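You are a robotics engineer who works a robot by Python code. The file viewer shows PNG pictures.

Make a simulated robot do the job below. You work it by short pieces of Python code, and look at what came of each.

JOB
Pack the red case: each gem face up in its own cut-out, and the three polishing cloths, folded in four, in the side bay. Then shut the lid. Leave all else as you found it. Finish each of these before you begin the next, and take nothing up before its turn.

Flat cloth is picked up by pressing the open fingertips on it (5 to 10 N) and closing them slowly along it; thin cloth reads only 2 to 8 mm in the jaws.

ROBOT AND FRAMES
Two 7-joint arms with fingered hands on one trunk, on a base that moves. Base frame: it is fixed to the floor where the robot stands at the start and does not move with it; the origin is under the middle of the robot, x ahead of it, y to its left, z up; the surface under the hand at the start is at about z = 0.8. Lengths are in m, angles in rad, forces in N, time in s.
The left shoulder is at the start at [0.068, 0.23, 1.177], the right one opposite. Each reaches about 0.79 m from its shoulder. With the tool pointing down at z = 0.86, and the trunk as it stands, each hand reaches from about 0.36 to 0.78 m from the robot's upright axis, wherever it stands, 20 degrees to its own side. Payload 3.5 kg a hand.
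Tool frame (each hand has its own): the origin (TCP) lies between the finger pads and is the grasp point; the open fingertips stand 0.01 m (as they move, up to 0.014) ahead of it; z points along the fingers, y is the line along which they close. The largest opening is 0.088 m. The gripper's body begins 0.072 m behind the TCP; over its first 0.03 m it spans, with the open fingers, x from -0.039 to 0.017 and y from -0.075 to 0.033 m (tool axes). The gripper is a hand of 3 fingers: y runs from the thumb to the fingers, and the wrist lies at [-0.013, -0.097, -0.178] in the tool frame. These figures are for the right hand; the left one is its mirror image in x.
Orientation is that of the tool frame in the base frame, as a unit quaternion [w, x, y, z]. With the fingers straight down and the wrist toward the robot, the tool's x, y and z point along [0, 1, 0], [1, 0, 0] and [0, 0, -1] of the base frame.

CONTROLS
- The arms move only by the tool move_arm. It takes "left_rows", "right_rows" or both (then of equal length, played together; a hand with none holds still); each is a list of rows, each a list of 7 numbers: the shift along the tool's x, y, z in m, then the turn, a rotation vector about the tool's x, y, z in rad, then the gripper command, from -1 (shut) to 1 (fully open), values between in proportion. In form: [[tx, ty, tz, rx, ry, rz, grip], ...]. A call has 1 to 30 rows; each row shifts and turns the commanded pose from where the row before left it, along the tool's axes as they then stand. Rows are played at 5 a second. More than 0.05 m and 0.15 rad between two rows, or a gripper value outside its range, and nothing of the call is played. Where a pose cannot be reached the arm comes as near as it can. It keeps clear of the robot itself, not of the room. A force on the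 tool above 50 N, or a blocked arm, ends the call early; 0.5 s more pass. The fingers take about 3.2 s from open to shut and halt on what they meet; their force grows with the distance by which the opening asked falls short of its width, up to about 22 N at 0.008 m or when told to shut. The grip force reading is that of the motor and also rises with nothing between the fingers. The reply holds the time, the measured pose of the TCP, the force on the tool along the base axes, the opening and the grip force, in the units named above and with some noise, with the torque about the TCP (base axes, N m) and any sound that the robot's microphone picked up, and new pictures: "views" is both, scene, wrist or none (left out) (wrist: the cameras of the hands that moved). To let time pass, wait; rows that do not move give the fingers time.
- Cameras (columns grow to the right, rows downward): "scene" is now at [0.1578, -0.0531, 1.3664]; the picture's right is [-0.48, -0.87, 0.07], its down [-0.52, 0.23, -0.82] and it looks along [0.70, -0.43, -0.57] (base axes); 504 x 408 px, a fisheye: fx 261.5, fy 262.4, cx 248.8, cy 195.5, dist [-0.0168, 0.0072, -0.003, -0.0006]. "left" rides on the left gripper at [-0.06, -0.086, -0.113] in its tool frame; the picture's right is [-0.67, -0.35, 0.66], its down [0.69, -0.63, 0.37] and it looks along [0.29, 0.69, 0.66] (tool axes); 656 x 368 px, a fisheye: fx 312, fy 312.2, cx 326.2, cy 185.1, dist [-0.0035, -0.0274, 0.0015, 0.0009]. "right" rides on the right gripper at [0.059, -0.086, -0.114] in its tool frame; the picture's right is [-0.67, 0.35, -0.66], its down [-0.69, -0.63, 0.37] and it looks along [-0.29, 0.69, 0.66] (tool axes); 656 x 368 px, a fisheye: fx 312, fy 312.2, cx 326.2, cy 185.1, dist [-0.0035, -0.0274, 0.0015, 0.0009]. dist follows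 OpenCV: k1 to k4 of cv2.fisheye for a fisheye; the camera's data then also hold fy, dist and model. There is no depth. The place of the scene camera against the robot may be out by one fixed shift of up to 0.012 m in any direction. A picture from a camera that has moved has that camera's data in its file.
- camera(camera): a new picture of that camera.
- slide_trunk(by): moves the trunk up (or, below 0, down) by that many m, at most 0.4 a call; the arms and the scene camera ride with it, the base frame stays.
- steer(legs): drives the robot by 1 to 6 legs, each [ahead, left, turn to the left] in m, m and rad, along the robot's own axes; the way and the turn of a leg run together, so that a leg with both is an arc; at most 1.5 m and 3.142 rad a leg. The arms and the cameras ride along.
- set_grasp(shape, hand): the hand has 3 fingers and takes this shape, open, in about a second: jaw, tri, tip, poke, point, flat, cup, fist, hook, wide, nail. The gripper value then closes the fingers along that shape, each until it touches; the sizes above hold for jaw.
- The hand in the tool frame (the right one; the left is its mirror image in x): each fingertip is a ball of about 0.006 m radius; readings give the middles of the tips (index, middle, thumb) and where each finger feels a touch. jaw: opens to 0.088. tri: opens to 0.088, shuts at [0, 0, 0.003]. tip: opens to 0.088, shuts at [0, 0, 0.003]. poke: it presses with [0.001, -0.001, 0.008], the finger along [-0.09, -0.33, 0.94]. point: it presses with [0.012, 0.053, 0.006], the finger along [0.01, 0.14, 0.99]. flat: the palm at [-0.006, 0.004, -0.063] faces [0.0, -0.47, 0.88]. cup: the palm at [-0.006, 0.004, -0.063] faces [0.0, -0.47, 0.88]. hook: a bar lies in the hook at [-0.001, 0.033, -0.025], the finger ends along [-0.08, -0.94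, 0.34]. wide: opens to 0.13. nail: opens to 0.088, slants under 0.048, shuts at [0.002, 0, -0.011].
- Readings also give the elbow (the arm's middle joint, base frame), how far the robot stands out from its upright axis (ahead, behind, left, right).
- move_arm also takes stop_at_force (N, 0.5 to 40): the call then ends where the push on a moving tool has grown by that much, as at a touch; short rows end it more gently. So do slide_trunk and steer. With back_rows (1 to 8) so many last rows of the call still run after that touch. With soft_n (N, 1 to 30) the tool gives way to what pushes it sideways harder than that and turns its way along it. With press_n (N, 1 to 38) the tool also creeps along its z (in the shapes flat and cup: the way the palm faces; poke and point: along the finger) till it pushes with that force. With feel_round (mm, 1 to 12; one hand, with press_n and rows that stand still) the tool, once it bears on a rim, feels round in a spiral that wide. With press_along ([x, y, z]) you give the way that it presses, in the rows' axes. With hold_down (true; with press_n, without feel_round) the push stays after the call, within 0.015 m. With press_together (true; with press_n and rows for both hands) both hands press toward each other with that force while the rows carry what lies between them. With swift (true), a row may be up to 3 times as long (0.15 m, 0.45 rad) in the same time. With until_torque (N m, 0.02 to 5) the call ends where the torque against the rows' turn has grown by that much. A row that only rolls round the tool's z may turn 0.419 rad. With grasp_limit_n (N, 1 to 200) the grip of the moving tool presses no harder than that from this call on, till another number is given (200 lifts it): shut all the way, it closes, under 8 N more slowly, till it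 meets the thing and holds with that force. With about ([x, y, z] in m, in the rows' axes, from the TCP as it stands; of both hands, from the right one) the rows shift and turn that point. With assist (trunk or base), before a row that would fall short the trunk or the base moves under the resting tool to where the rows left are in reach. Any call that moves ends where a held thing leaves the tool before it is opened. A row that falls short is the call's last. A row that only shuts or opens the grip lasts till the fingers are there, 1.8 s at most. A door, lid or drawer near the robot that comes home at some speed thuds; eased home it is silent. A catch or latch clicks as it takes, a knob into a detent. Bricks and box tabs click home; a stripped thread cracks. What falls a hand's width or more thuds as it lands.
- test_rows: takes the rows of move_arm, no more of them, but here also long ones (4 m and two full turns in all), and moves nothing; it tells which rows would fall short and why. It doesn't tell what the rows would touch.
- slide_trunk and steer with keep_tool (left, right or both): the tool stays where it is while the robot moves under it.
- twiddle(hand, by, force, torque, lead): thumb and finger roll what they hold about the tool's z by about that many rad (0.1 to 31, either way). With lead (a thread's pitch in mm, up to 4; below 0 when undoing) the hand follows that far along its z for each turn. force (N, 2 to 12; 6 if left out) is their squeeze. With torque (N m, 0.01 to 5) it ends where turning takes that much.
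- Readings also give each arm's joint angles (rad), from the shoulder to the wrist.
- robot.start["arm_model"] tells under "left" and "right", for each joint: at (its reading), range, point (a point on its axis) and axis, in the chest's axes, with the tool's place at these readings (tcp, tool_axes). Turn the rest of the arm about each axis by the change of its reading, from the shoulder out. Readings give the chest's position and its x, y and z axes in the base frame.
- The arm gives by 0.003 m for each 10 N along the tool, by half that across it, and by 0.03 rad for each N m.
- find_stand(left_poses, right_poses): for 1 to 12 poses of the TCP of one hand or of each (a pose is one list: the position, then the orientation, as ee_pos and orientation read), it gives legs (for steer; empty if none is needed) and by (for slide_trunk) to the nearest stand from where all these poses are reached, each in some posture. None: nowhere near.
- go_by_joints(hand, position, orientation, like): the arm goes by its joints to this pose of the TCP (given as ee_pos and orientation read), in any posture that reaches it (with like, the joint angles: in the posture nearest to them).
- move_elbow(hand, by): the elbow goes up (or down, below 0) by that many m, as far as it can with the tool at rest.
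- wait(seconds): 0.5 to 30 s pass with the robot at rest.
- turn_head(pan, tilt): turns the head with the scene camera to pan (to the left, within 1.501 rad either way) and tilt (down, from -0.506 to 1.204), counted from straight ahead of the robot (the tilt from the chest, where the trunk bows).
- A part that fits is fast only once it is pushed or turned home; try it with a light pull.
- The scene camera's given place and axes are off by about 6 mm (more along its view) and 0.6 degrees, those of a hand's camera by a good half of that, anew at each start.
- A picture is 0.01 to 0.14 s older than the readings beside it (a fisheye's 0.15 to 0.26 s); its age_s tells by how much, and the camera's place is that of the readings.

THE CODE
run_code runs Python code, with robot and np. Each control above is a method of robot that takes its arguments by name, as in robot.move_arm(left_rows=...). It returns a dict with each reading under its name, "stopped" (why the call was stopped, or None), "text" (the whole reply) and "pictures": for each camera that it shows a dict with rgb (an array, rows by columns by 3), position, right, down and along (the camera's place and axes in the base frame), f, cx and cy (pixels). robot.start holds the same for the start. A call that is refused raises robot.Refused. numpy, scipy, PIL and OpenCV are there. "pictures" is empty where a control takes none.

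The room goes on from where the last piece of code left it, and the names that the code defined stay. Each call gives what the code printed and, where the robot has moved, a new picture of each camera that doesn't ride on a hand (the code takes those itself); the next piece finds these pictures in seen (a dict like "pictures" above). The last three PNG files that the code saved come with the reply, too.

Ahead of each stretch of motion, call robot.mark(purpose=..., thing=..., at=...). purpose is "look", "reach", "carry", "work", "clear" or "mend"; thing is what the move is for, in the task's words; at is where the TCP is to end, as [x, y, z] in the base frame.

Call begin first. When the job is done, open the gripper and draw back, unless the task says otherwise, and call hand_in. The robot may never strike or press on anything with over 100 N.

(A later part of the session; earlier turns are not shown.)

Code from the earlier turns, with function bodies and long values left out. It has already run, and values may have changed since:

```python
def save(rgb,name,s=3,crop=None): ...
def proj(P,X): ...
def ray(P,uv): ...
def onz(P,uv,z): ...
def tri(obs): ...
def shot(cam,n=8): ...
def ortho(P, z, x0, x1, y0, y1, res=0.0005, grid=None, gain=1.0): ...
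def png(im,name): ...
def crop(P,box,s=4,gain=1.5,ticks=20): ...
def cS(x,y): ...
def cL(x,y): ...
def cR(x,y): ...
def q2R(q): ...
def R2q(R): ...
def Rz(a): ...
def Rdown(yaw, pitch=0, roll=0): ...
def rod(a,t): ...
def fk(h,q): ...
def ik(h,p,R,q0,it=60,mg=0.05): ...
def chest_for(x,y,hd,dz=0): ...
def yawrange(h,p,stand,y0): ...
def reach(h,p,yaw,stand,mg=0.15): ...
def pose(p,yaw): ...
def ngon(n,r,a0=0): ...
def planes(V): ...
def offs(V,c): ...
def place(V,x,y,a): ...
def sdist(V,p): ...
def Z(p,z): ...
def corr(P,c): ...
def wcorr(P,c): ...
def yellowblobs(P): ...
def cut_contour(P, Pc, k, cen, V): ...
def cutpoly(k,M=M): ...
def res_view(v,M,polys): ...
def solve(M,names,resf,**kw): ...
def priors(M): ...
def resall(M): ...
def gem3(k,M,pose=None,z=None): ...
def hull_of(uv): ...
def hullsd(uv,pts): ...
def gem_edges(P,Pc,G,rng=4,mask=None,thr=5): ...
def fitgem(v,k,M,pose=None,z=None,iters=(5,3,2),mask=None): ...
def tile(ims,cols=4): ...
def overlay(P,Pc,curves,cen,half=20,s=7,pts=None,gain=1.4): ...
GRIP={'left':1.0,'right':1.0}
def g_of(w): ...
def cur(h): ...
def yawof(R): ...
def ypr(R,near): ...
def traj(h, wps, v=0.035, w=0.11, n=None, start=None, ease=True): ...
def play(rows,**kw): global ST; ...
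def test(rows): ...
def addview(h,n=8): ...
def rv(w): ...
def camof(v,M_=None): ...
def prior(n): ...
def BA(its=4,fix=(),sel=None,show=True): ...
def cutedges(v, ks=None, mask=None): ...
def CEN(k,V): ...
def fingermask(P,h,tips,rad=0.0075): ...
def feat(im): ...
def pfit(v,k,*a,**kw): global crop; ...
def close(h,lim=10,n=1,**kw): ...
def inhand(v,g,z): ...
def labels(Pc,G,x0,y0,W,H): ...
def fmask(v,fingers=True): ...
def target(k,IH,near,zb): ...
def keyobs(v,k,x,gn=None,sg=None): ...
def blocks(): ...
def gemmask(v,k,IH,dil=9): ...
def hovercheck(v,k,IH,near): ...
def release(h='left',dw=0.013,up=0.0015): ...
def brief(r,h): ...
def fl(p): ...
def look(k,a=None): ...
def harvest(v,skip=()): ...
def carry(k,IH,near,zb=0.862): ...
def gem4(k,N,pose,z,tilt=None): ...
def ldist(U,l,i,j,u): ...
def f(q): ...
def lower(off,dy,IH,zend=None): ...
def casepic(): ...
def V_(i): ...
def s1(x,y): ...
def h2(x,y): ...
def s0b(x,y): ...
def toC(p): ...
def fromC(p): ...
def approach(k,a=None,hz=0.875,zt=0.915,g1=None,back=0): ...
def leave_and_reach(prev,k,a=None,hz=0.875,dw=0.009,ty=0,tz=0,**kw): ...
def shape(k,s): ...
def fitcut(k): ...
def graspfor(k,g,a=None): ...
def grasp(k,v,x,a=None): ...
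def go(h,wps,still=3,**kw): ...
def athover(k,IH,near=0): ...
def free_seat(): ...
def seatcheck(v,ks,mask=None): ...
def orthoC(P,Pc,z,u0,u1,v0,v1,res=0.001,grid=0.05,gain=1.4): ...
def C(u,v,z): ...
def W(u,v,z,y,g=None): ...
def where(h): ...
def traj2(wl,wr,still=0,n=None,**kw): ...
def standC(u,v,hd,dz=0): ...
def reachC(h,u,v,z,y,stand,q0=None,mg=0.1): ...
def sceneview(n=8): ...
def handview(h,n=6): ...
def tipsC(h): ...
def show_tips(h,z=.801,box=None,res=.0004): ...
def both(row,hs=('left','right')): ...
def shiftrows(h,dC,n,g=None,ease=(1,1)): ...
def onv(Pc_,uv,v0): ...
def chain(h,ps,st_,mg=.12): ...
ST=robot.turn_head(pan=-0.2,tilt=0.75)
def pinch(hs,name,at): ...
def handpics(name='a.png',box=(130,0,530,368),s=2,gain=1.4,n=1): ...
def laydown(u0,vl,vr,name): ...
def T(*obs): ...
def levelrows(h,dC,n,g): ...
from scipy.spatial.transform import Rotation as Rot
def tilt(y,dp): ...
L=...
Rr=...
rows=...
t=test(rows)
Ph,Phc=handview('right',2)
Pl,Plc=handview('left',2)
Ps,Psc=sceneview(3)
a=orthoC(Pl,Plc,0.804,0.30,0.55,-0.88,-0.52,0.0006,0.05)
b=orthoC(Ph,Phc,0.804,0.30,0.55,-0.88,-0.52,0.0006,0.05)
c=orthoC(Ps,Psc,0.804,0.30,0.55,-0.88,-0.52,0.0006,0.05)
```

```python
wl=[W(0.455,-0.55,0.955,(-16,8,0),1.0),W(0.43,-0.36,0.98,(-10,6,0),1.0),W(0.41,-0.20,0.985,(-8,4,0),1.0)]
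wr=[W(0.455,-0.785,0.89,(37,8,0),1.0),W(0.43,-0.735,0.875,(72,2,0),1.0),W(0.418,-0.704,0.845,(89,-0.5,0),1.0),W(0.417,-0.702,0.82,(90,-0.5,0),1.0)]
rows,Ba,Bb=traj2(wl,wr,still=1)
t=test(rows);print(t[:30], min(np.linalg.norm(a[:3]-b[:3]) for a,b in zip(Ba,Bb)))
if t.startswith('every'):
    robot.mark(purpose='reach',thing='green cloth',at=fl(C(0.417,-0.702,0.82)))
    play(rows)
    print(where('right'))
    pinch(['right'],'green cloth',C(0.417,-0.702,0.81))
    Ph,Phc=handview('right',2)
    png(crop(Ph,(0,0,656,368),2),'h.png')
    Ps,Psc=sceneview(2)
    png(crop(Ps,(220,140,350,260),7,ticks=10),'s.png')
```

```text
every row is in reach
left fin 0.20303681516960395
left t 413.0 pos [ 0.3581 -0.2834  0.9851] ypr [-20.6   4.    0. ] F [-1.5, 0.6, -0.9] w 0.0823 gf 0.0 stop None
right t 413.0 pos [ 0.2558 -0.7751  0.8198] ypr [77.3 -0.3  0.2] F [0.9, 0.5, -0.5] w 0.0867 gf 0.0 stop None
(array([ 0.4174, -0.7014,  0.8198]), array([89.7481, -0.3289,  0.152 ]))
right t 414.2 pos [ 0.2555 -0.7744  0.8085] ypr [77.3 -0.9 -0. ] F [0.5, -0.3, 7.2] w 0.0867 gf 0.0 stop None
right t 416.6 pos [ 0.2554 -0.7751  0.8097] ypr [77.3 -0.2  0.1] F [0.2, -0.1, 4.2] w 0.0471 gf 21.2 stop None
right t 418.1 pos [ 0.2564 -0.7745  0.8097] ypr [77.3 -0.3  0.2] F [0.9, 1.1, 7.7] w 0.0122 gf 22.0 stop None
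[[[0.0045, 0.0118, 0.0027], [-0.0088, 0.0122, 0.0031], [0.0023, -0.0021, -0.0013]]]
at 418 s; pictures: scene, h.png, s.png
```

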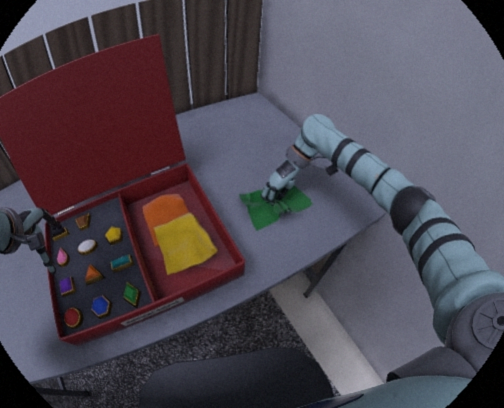

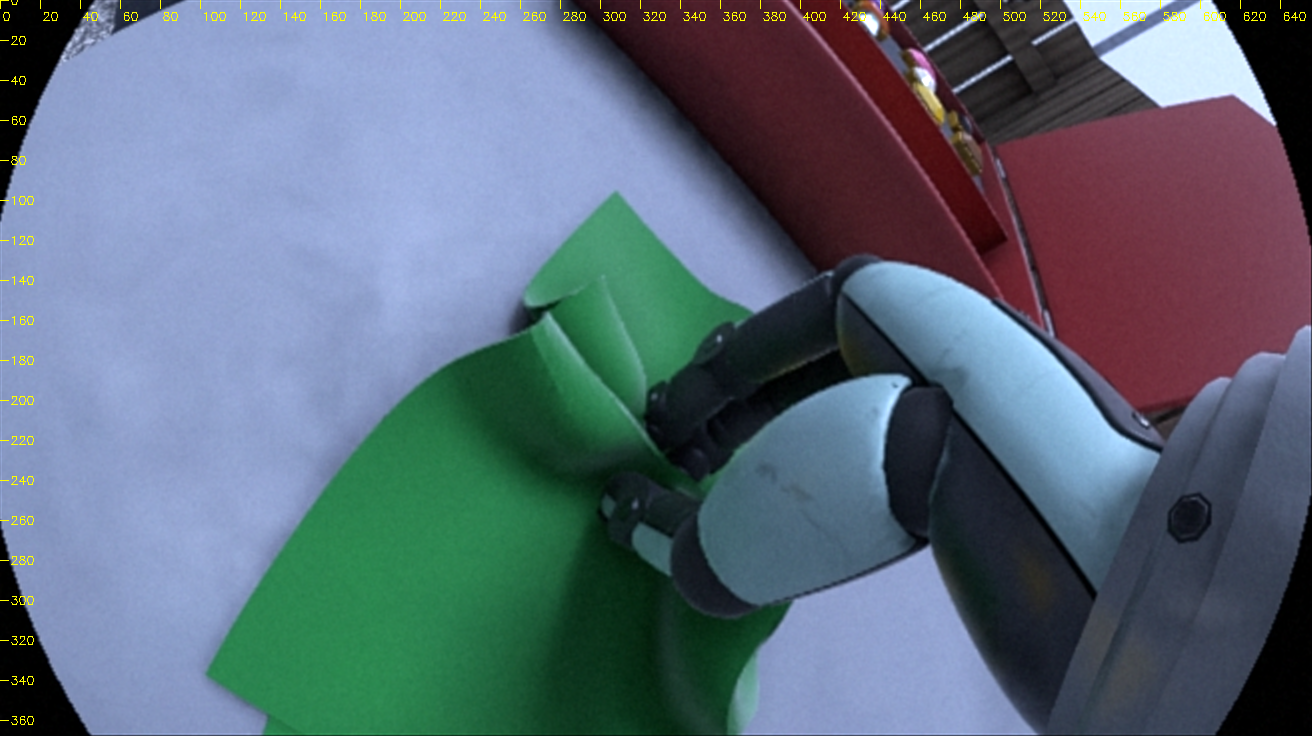

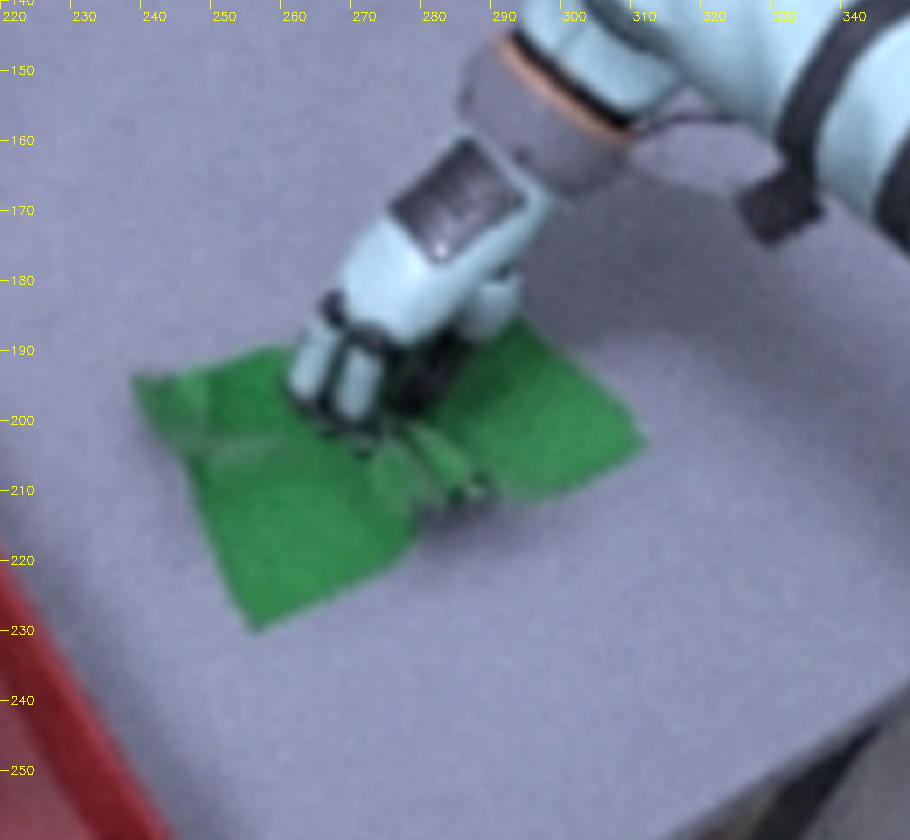

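```python
robot.mark(purpose='mend',thing='green cloth',at=fl(C(0.417,-0.702,0.81)))
play({'right':[[0,0,0,0,0,0,g] for g in (-0.6,-0.2,0.2,0.6,1.0)]+[[0,0,0,0,0,0,1.0]]},press_n=7)
Ph,Phc=handview('right',2)
Ps,Psc=sceneview(3)
png(crop(Ph,(0,0,656,368),2),'h.png')
b=orthoC(Ph,Phc,0.804,0.30,0.55,-0.88,-0.52,0.0005,0.05)
c=orthoC(Ps,Psc,0.804,0.30,0.55,-0.88,-0.52,0.0005,0.05)
png(tile([b,c],1),'o.png')
print(where('right'))
```

```text
right t 423.6 pos [ 0.2558 -0.7743  0.8085] ypr [77.3 -0.8 -0. ] F [-0.9, -0.1, 6.8] w 0.0881 gf 0.1 stop None
(array([ 0.4172, -0.7006,  0.8085]), array([89.7487, -0.8097, -0.0249]))
at 424 s; pictures: scene, h.png, o.png
```

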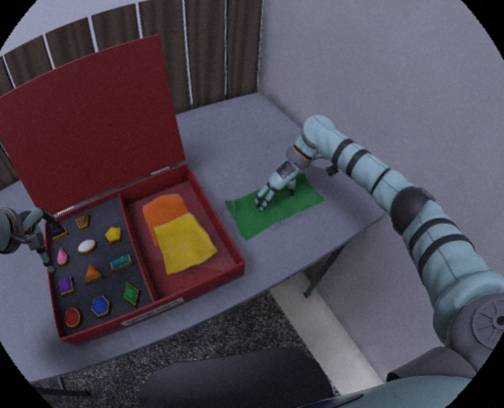

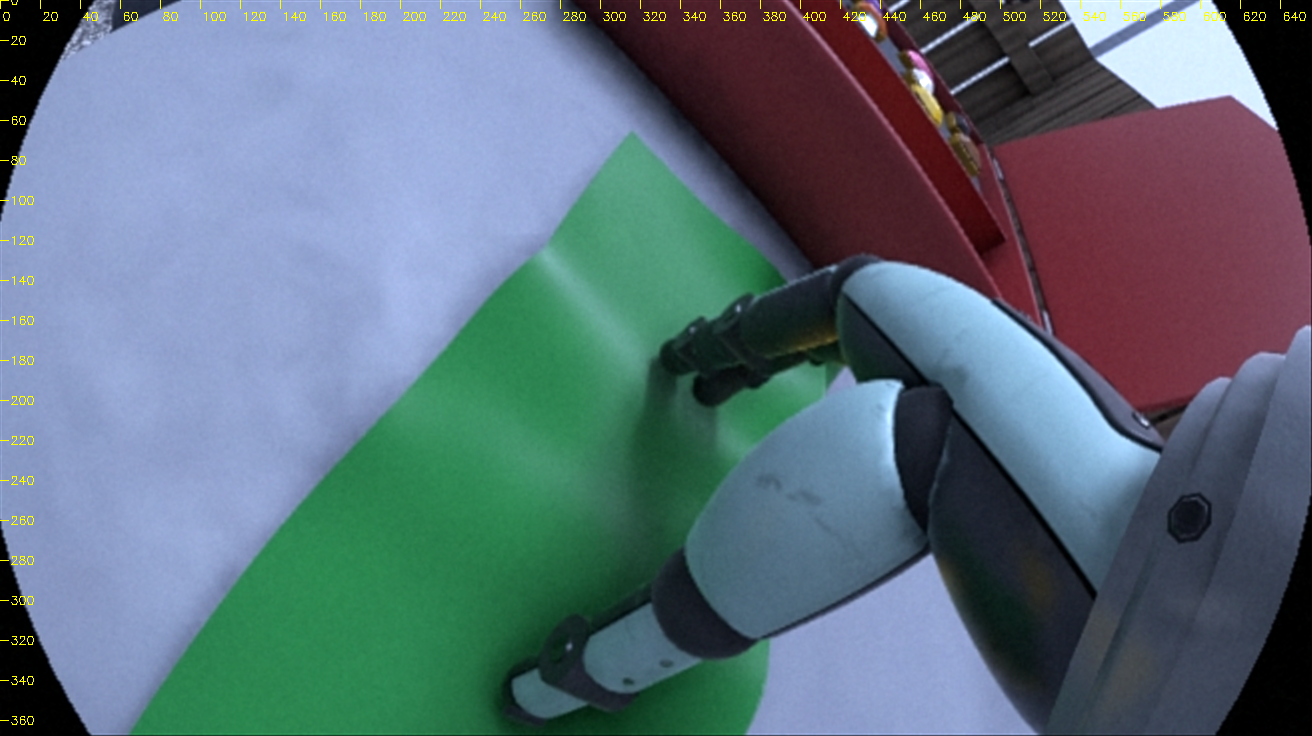

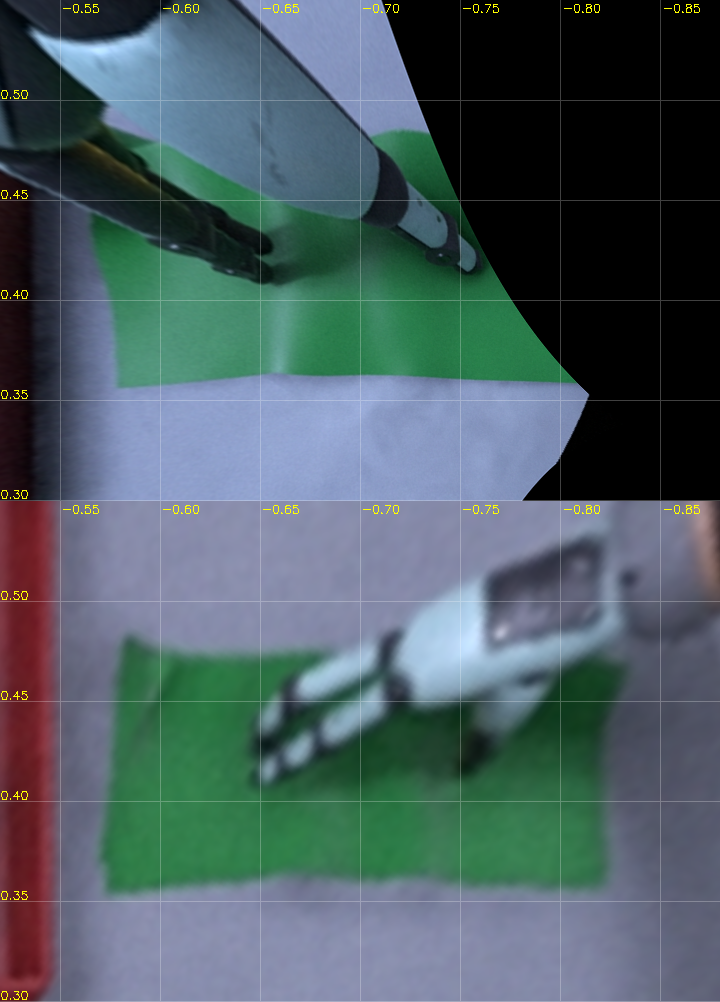

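```python
robot.mark(purpose='mend',thing='green cloth',at=fl(C(0.417,-0.700,0.81)))
g=g_of(0.029)
play({'right':[[0,0,-0.007,0,0,0,1.0],[0,0,-0.008,0,0,0,1.0],[0,0,0,0,0,0,g],[0,0,0,0,0,0,g]]})
print(ST['right_fingertips'],where('right'))
play({'right':[[0,0,0.005,0,0,0,g],[0,0,0.003,0,0,0,g]]})
play({'right':[[0,0,0.001,0,0,0,g]]+[[0,0,0,0,0,0,g]]*4},press_n=8)
robot.mark(purpose='work',thing='green cloth',at=fl(C(0.417,-0.700,0.81)))
play({'right':[[0,0,0,0,0,0,x] for x in (-0.5,-0.7)]},press_n=8)
play({'right':[[0,0,0,0,0,0,-1.0]]*2},press_n=6)
GRIP['right']=-1.0
print(ST['right_fingertips'],where('right'))
Ph,Phc=handview('right',2)
Ps,Psc=sceneview(3)
png(crop(Ph,(0,0,656,368),2),'h.png')
png(crop(Ps,(220,140,350,260),7,ticks=10),'s.png')
```

```text
right t 426.1 pos [ 0.2555 -0.7755  0.8196] ypr [77.1 -0.4 -0.1] F [-0.4, 0.7, -2.3] w 0.0283 gf 0.1 stop None
[[0.0051, 0.0203, 0.0031], [-0.009, 0.021, 0.003], [-0.0004, -0.0199, 0.0019]] (array([ 0.4172, -0.7019,  0.8196]), array([89.6349, -0.3543, -0.0754]))
right t 426.8 pos [ 0.2554 -0.7752  0.8119] ypr [77.3 -0.2 -0.1] F [-0.5, 1.2, -0.7] w 0.0283 gf 0.1 stop None
right t 428.0 pos [ 0.2558 -0.7751  0.8099] ypr [77.3 -0.3 -0.2] F [-0.2, 1.3, 7.8] w 0.0299 gf 0.1 stop None
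right t 429.5 pos [ 0.2561 -0.774   0.8083] ypr [77.3 -0.5 -0.3] F [1.4, 3.8, 9.6] w 0.0113 gf 3.6 stop None
right t 430.7 pos [ 0.2558 -0.7748  0.8093] ypr [77.3 -0.4 -0.2] F [2.2, 1.5, 5.6] w 0.0053 gf 22.7 stop None
[[0.0025, 0.0068, 0.0017], [-0.0096, 0.0082, 0.0016], [0.0007, -0.0049, 0.0016]] (array([ 0.4173, -0.7011,  0.8093]), array([89.7491, -0.367 , -0.1896]))
at 431 s; pictures: scene, h.png, s.png
```

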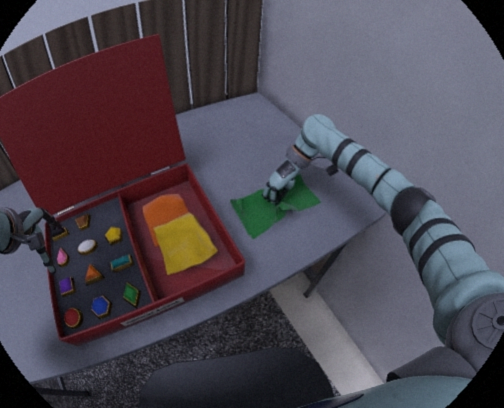

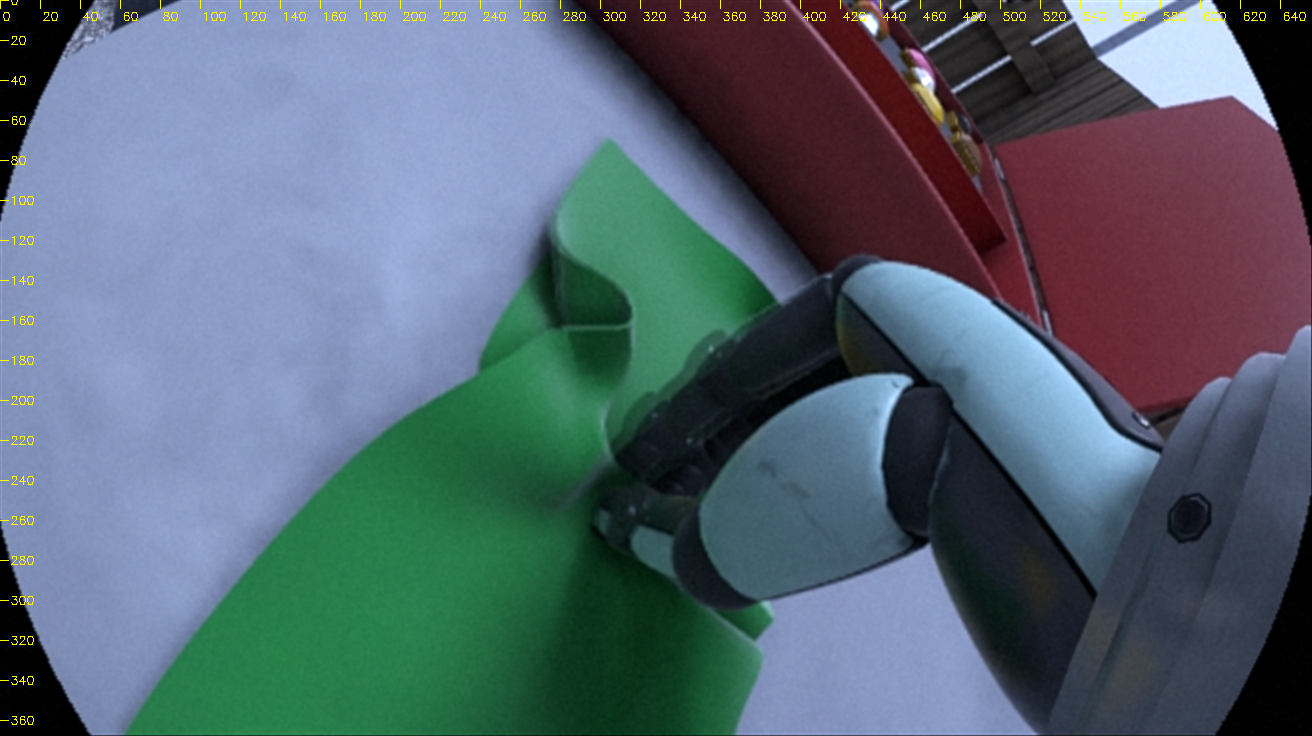

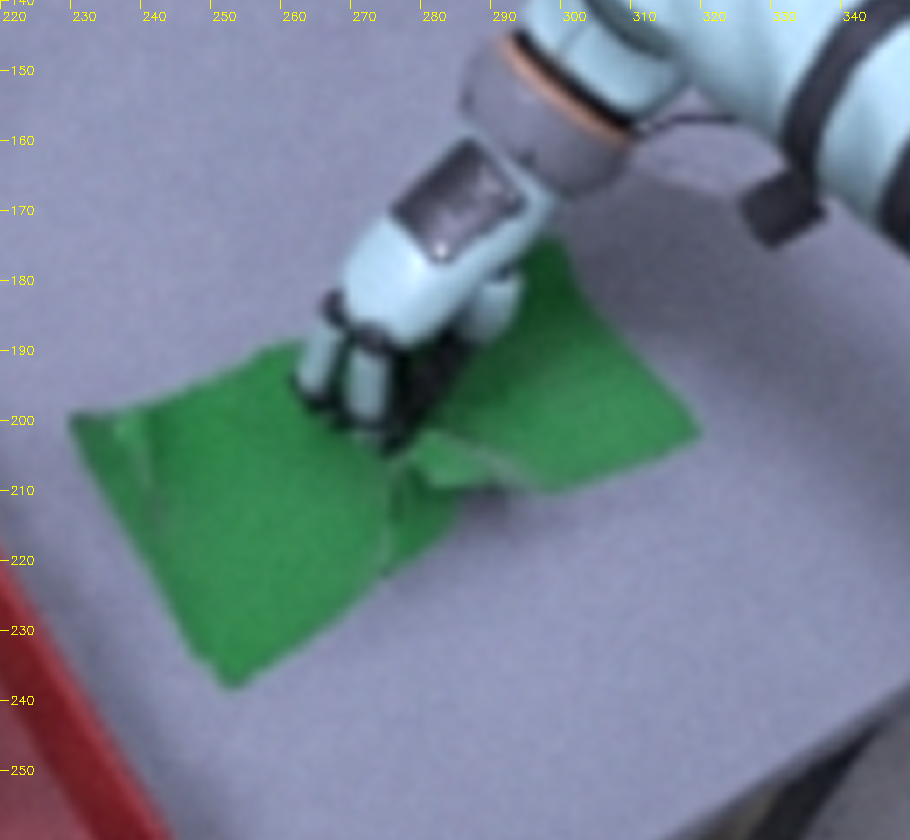

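```python
robot.mark(purpose='carry',thing='green cloth',at=fl(C(0.417,-0.701,0.85)))
go('right',[W(0.417,-0.701,0.85,(90,0,0),-1.0)],n=5,still=2)
Ph,Phc=handview('right',1)
Ps,Psc=sceneview(2)
png(crop(Ph,(0,0,656,368),2),'h.png')
png(crop(Ps,(220,140,350,260),7,ticks=10),'s.png')
```

```text
right t 432.6 pos [ 0.2547 -0.7752  0.8466] ypr [77.6  0.1  0.1] F [0.5, 1.3, -1.8] w 0.0039 gf 21.8 stop None
at 433 s; pictures: scene, h.png, s.png
```

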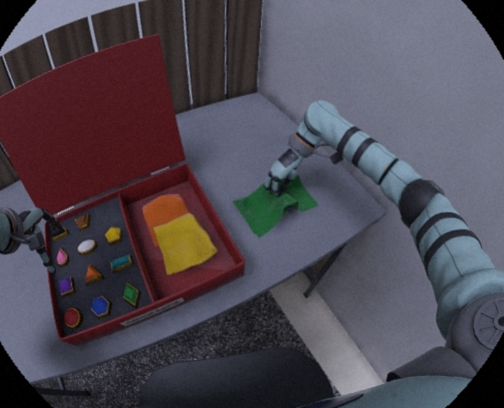

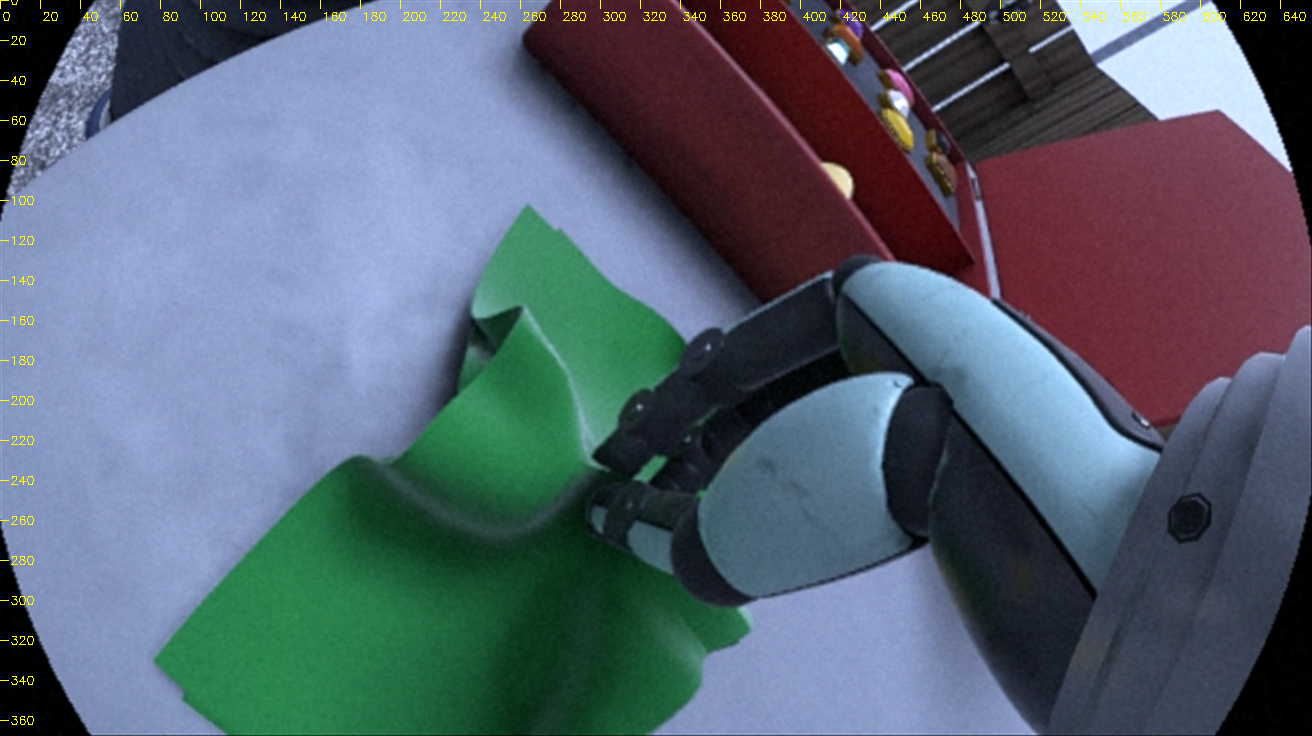

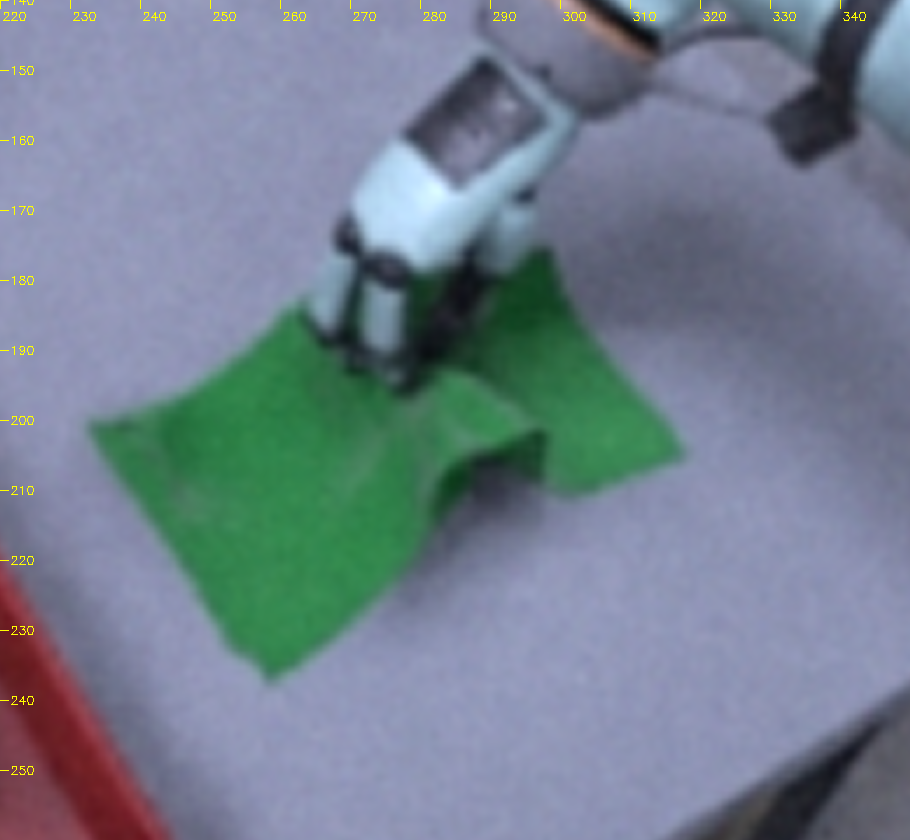

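```python
robot.mark(purpose='carry',thing='green cloth',at=fl(C(0.41,-0.68,1.005)))
go('right',[W(0.417,-0.701,0.90,(90,0,0),-1.0),W(0.417,-0.70,0.955,(88,0,0),-1.0),W(0.41,-0.68,1.005,(76,1,0),-1.0)],v=0.02,still=3)
Ph,Phc=handview('right',1)
Ps,Psc=sceneview(2)
png(crop(Ph,(0,0,656,368),2),'h.png')
png(crop(Ps,(220,110,350,240),7,ticks=10),'s.png')
```

```text
right t 436.1 pos [ 0.2538 -0.7527  1.0057] ypr [63.7  0.8  0.3] F [0.0, 0.8, -1.3] w 0.0039 gf 21.8 stop None
at 437 s; pictures: scene, h.png, s.png
```

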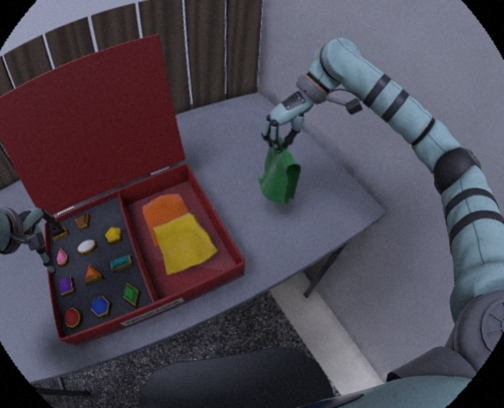

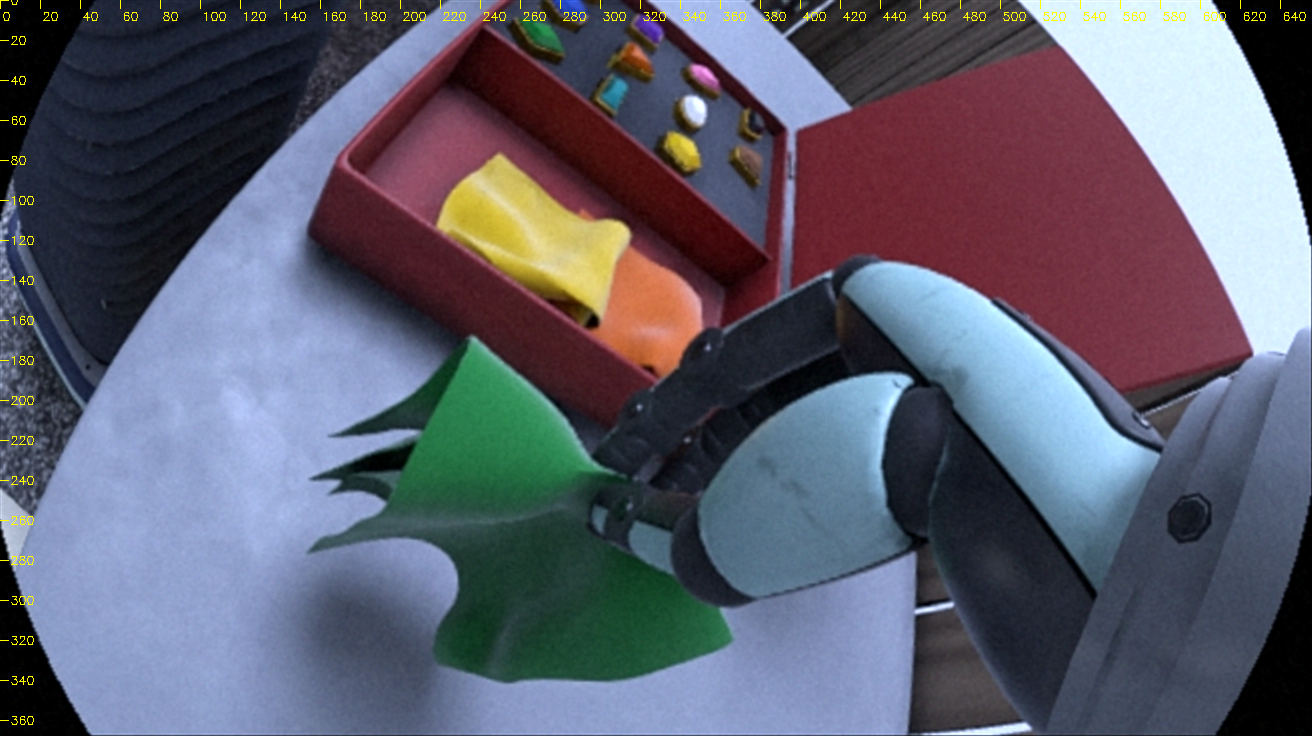

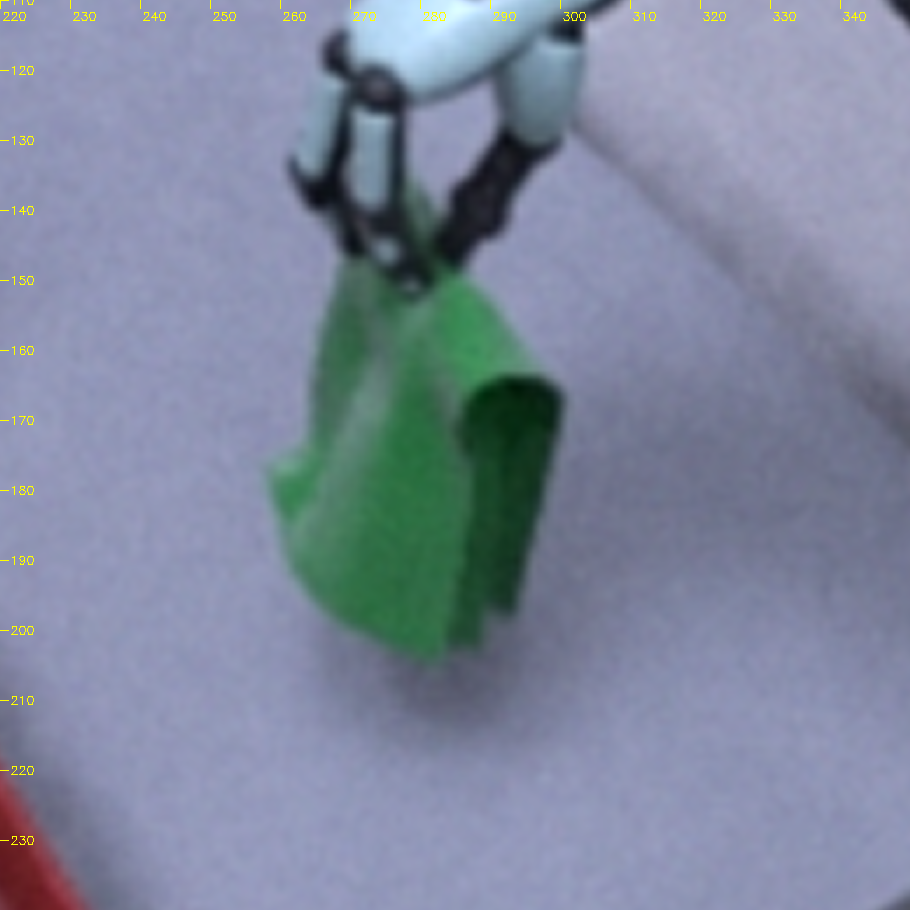

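```python
robot.mark(purpose='carry',thing='green cloth',at=fl(C(0.38,-0.432,0.995)))
go('right',[W(0.398,-0.60,1.022,(48,2,0),-1.0),W(0.385,-0.48,1.018,(12,3,0),-1.0),W(0.381,-0.437,1.008,(0,4,0),-1.0),W(0.38,-0.432,0.995,(0,5,0),-1.0)],v=0.022,still=4)
Ph,Phc=handview('right',1)
Pl,Plc=handview('left',1)
Ps,Psc=sceneview(2)
png(crop(Ph,(0,0,656,368),2),'h.png')
png(crop(Pl,(400,0,656,200),4,ticks=10),'l.png')
png(crop(Ps,(110,170,260,310),7,ticks=10),'s.png')
```

```text
right t 441.5 pos [ 0.2776 -0.5048  0.9934] ypr [-12.5   4.9   0.1] F [0.5, 0.7, -0.5] w 0.0037 gf 21.6 stop None
at 442 s; pictures: scene, h.png, l.png, s.png
```

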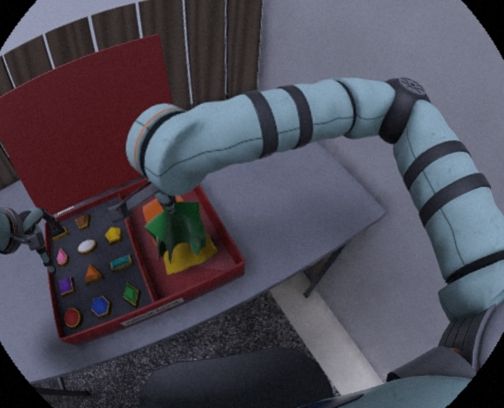

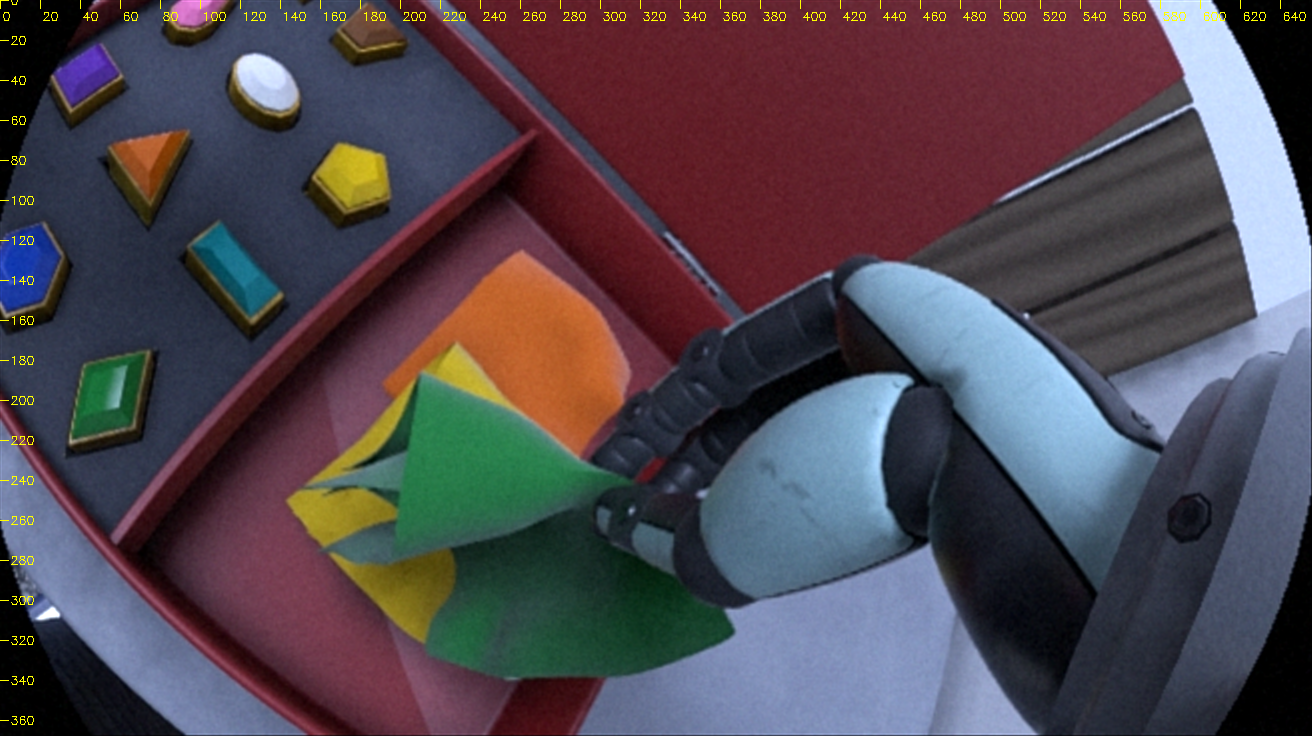

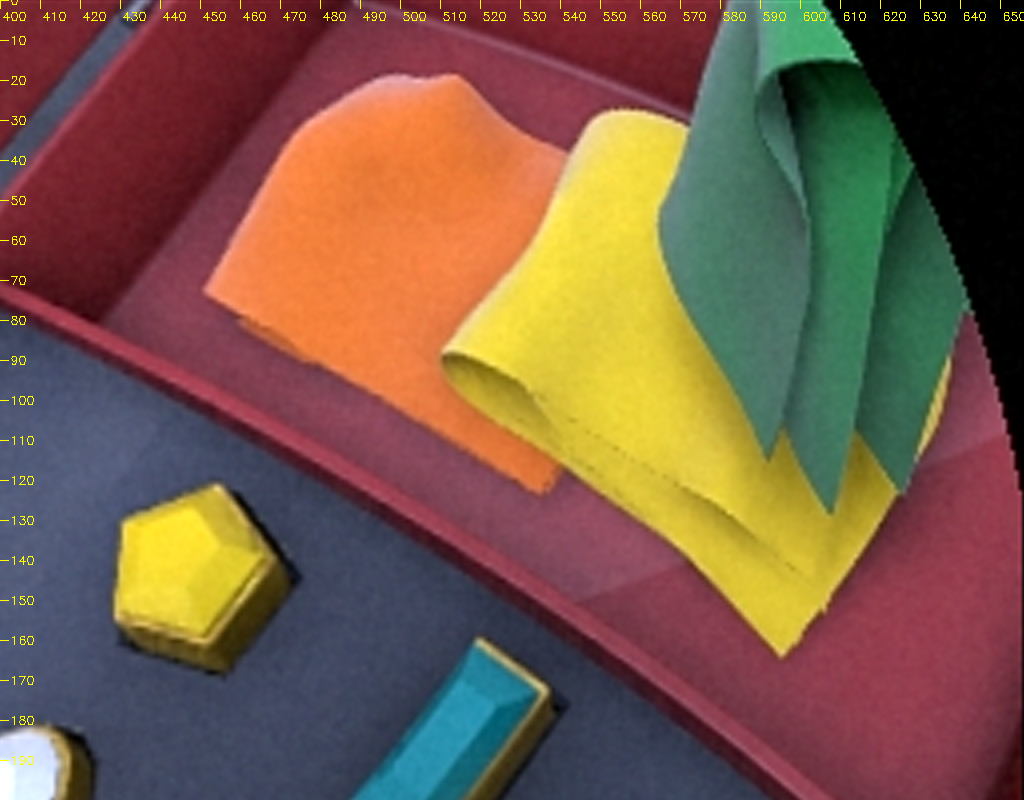

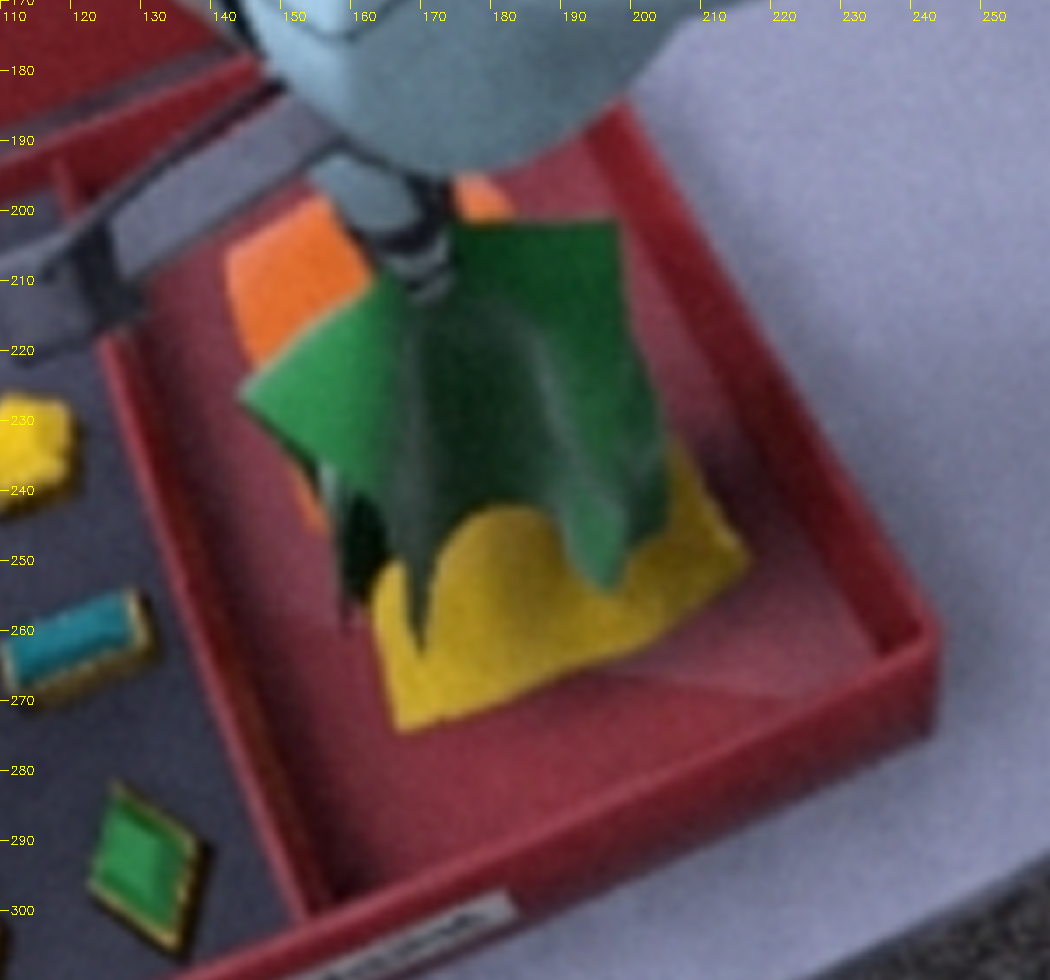

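```python
print('near-left',T((Plc,(625,124)),(Phc,(160,274)),(Psc,(170,264))))
print('mid-left',T((Plc,(608,129)),(Phc,(153,244)),(Psc,(159,261))))
print('far-left',T((Plc,(592,115)),(Psc,(160,257))))
print('fold left',T((Phc,(210,186)),(Psc,(144,227))))
print('fold right',T((Phc,(367,316)),(Psc,(198,202))))
print('bump right',T((Phc,(214,326)),(Psc,(197,254))))
print('right hem',T((Phc,(255,339)),(Psc,(205,246))))
```

```text
near-left (array([ 0.3434, -0.3936,  0.8719]), [array([0.6, 0. ]), array([-0.1, -1.6]), array([0.3, 0.1])])
mid-left (array([ 0.3555, -0.3756,  0.8787]), [array([ 0.1, -0.5]), array([-0.5, -1.1]), array([0.3, 0.1])])
far-left (array([ 0.3722, -0.3808,  0.8694]), [array([1.6, 3.7]), array([ 0.1, -1.6])])
fold left (array([ 0.3781, -0.3786,  0.9706]), [array([0.4, 0.1]), array([-0.1,  0.1])])
fold right (array([ 0.37  , -0.4822,  0.9896]), [array([-1.7,  1. ]), array([-0.1, -0.6])])
bump right (array([ 0.3361, -0.45  ,  0.8784]), [array([1. , 0.1]), array([-0.2,  0.3])])
right hem (array([ 0.3409, -0.4734,  0.8933]), [array([-5.3,  0.5]), array([ 0.7, -2. ])])
at 442 s; pictures: none, as the robot has not moved
```

```python
robot.mark(purpose='carry',thing='green cloth',at=fl(C(0.516,-0.434,0.843)))
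go('right',[W(0.383,-0.433,0.96,(0,8,0),-1.0),W(0.398,-0.434,0.934,(0,12,0),-1.0),W(0.443,-0.434,0.902,(0,16,0),-1.0),W(0.488,-0.434,0.867,(0,21,0),-1.0),W(0.516,-0.434,0.843,(0,24,0),-1.0)],v=0.014,still=2)
Ph,Phc=handview('right',1)
Pl,Plc=handview('left',1)
Ps,Psc=sceneview(2)
png(crop(Ph,(0,0,656,368),2),'h.png')
png(crop(Pl,(400,0,656,200),4,ticks=10),'l.png')
png(crop(Ps,(110,170,260,310),7,ticks=10),'s.png')
```

```text
right t 446.1 pos [ 0.4104 -0.5359  0.8432] ypr [-12.5  23.7  -0.2] F [-1.2, 3.0, -0.3] w 0.0037 gf 22.2 stop None
at 446 s; pictures: scene, h.png, l.png, s.png
```

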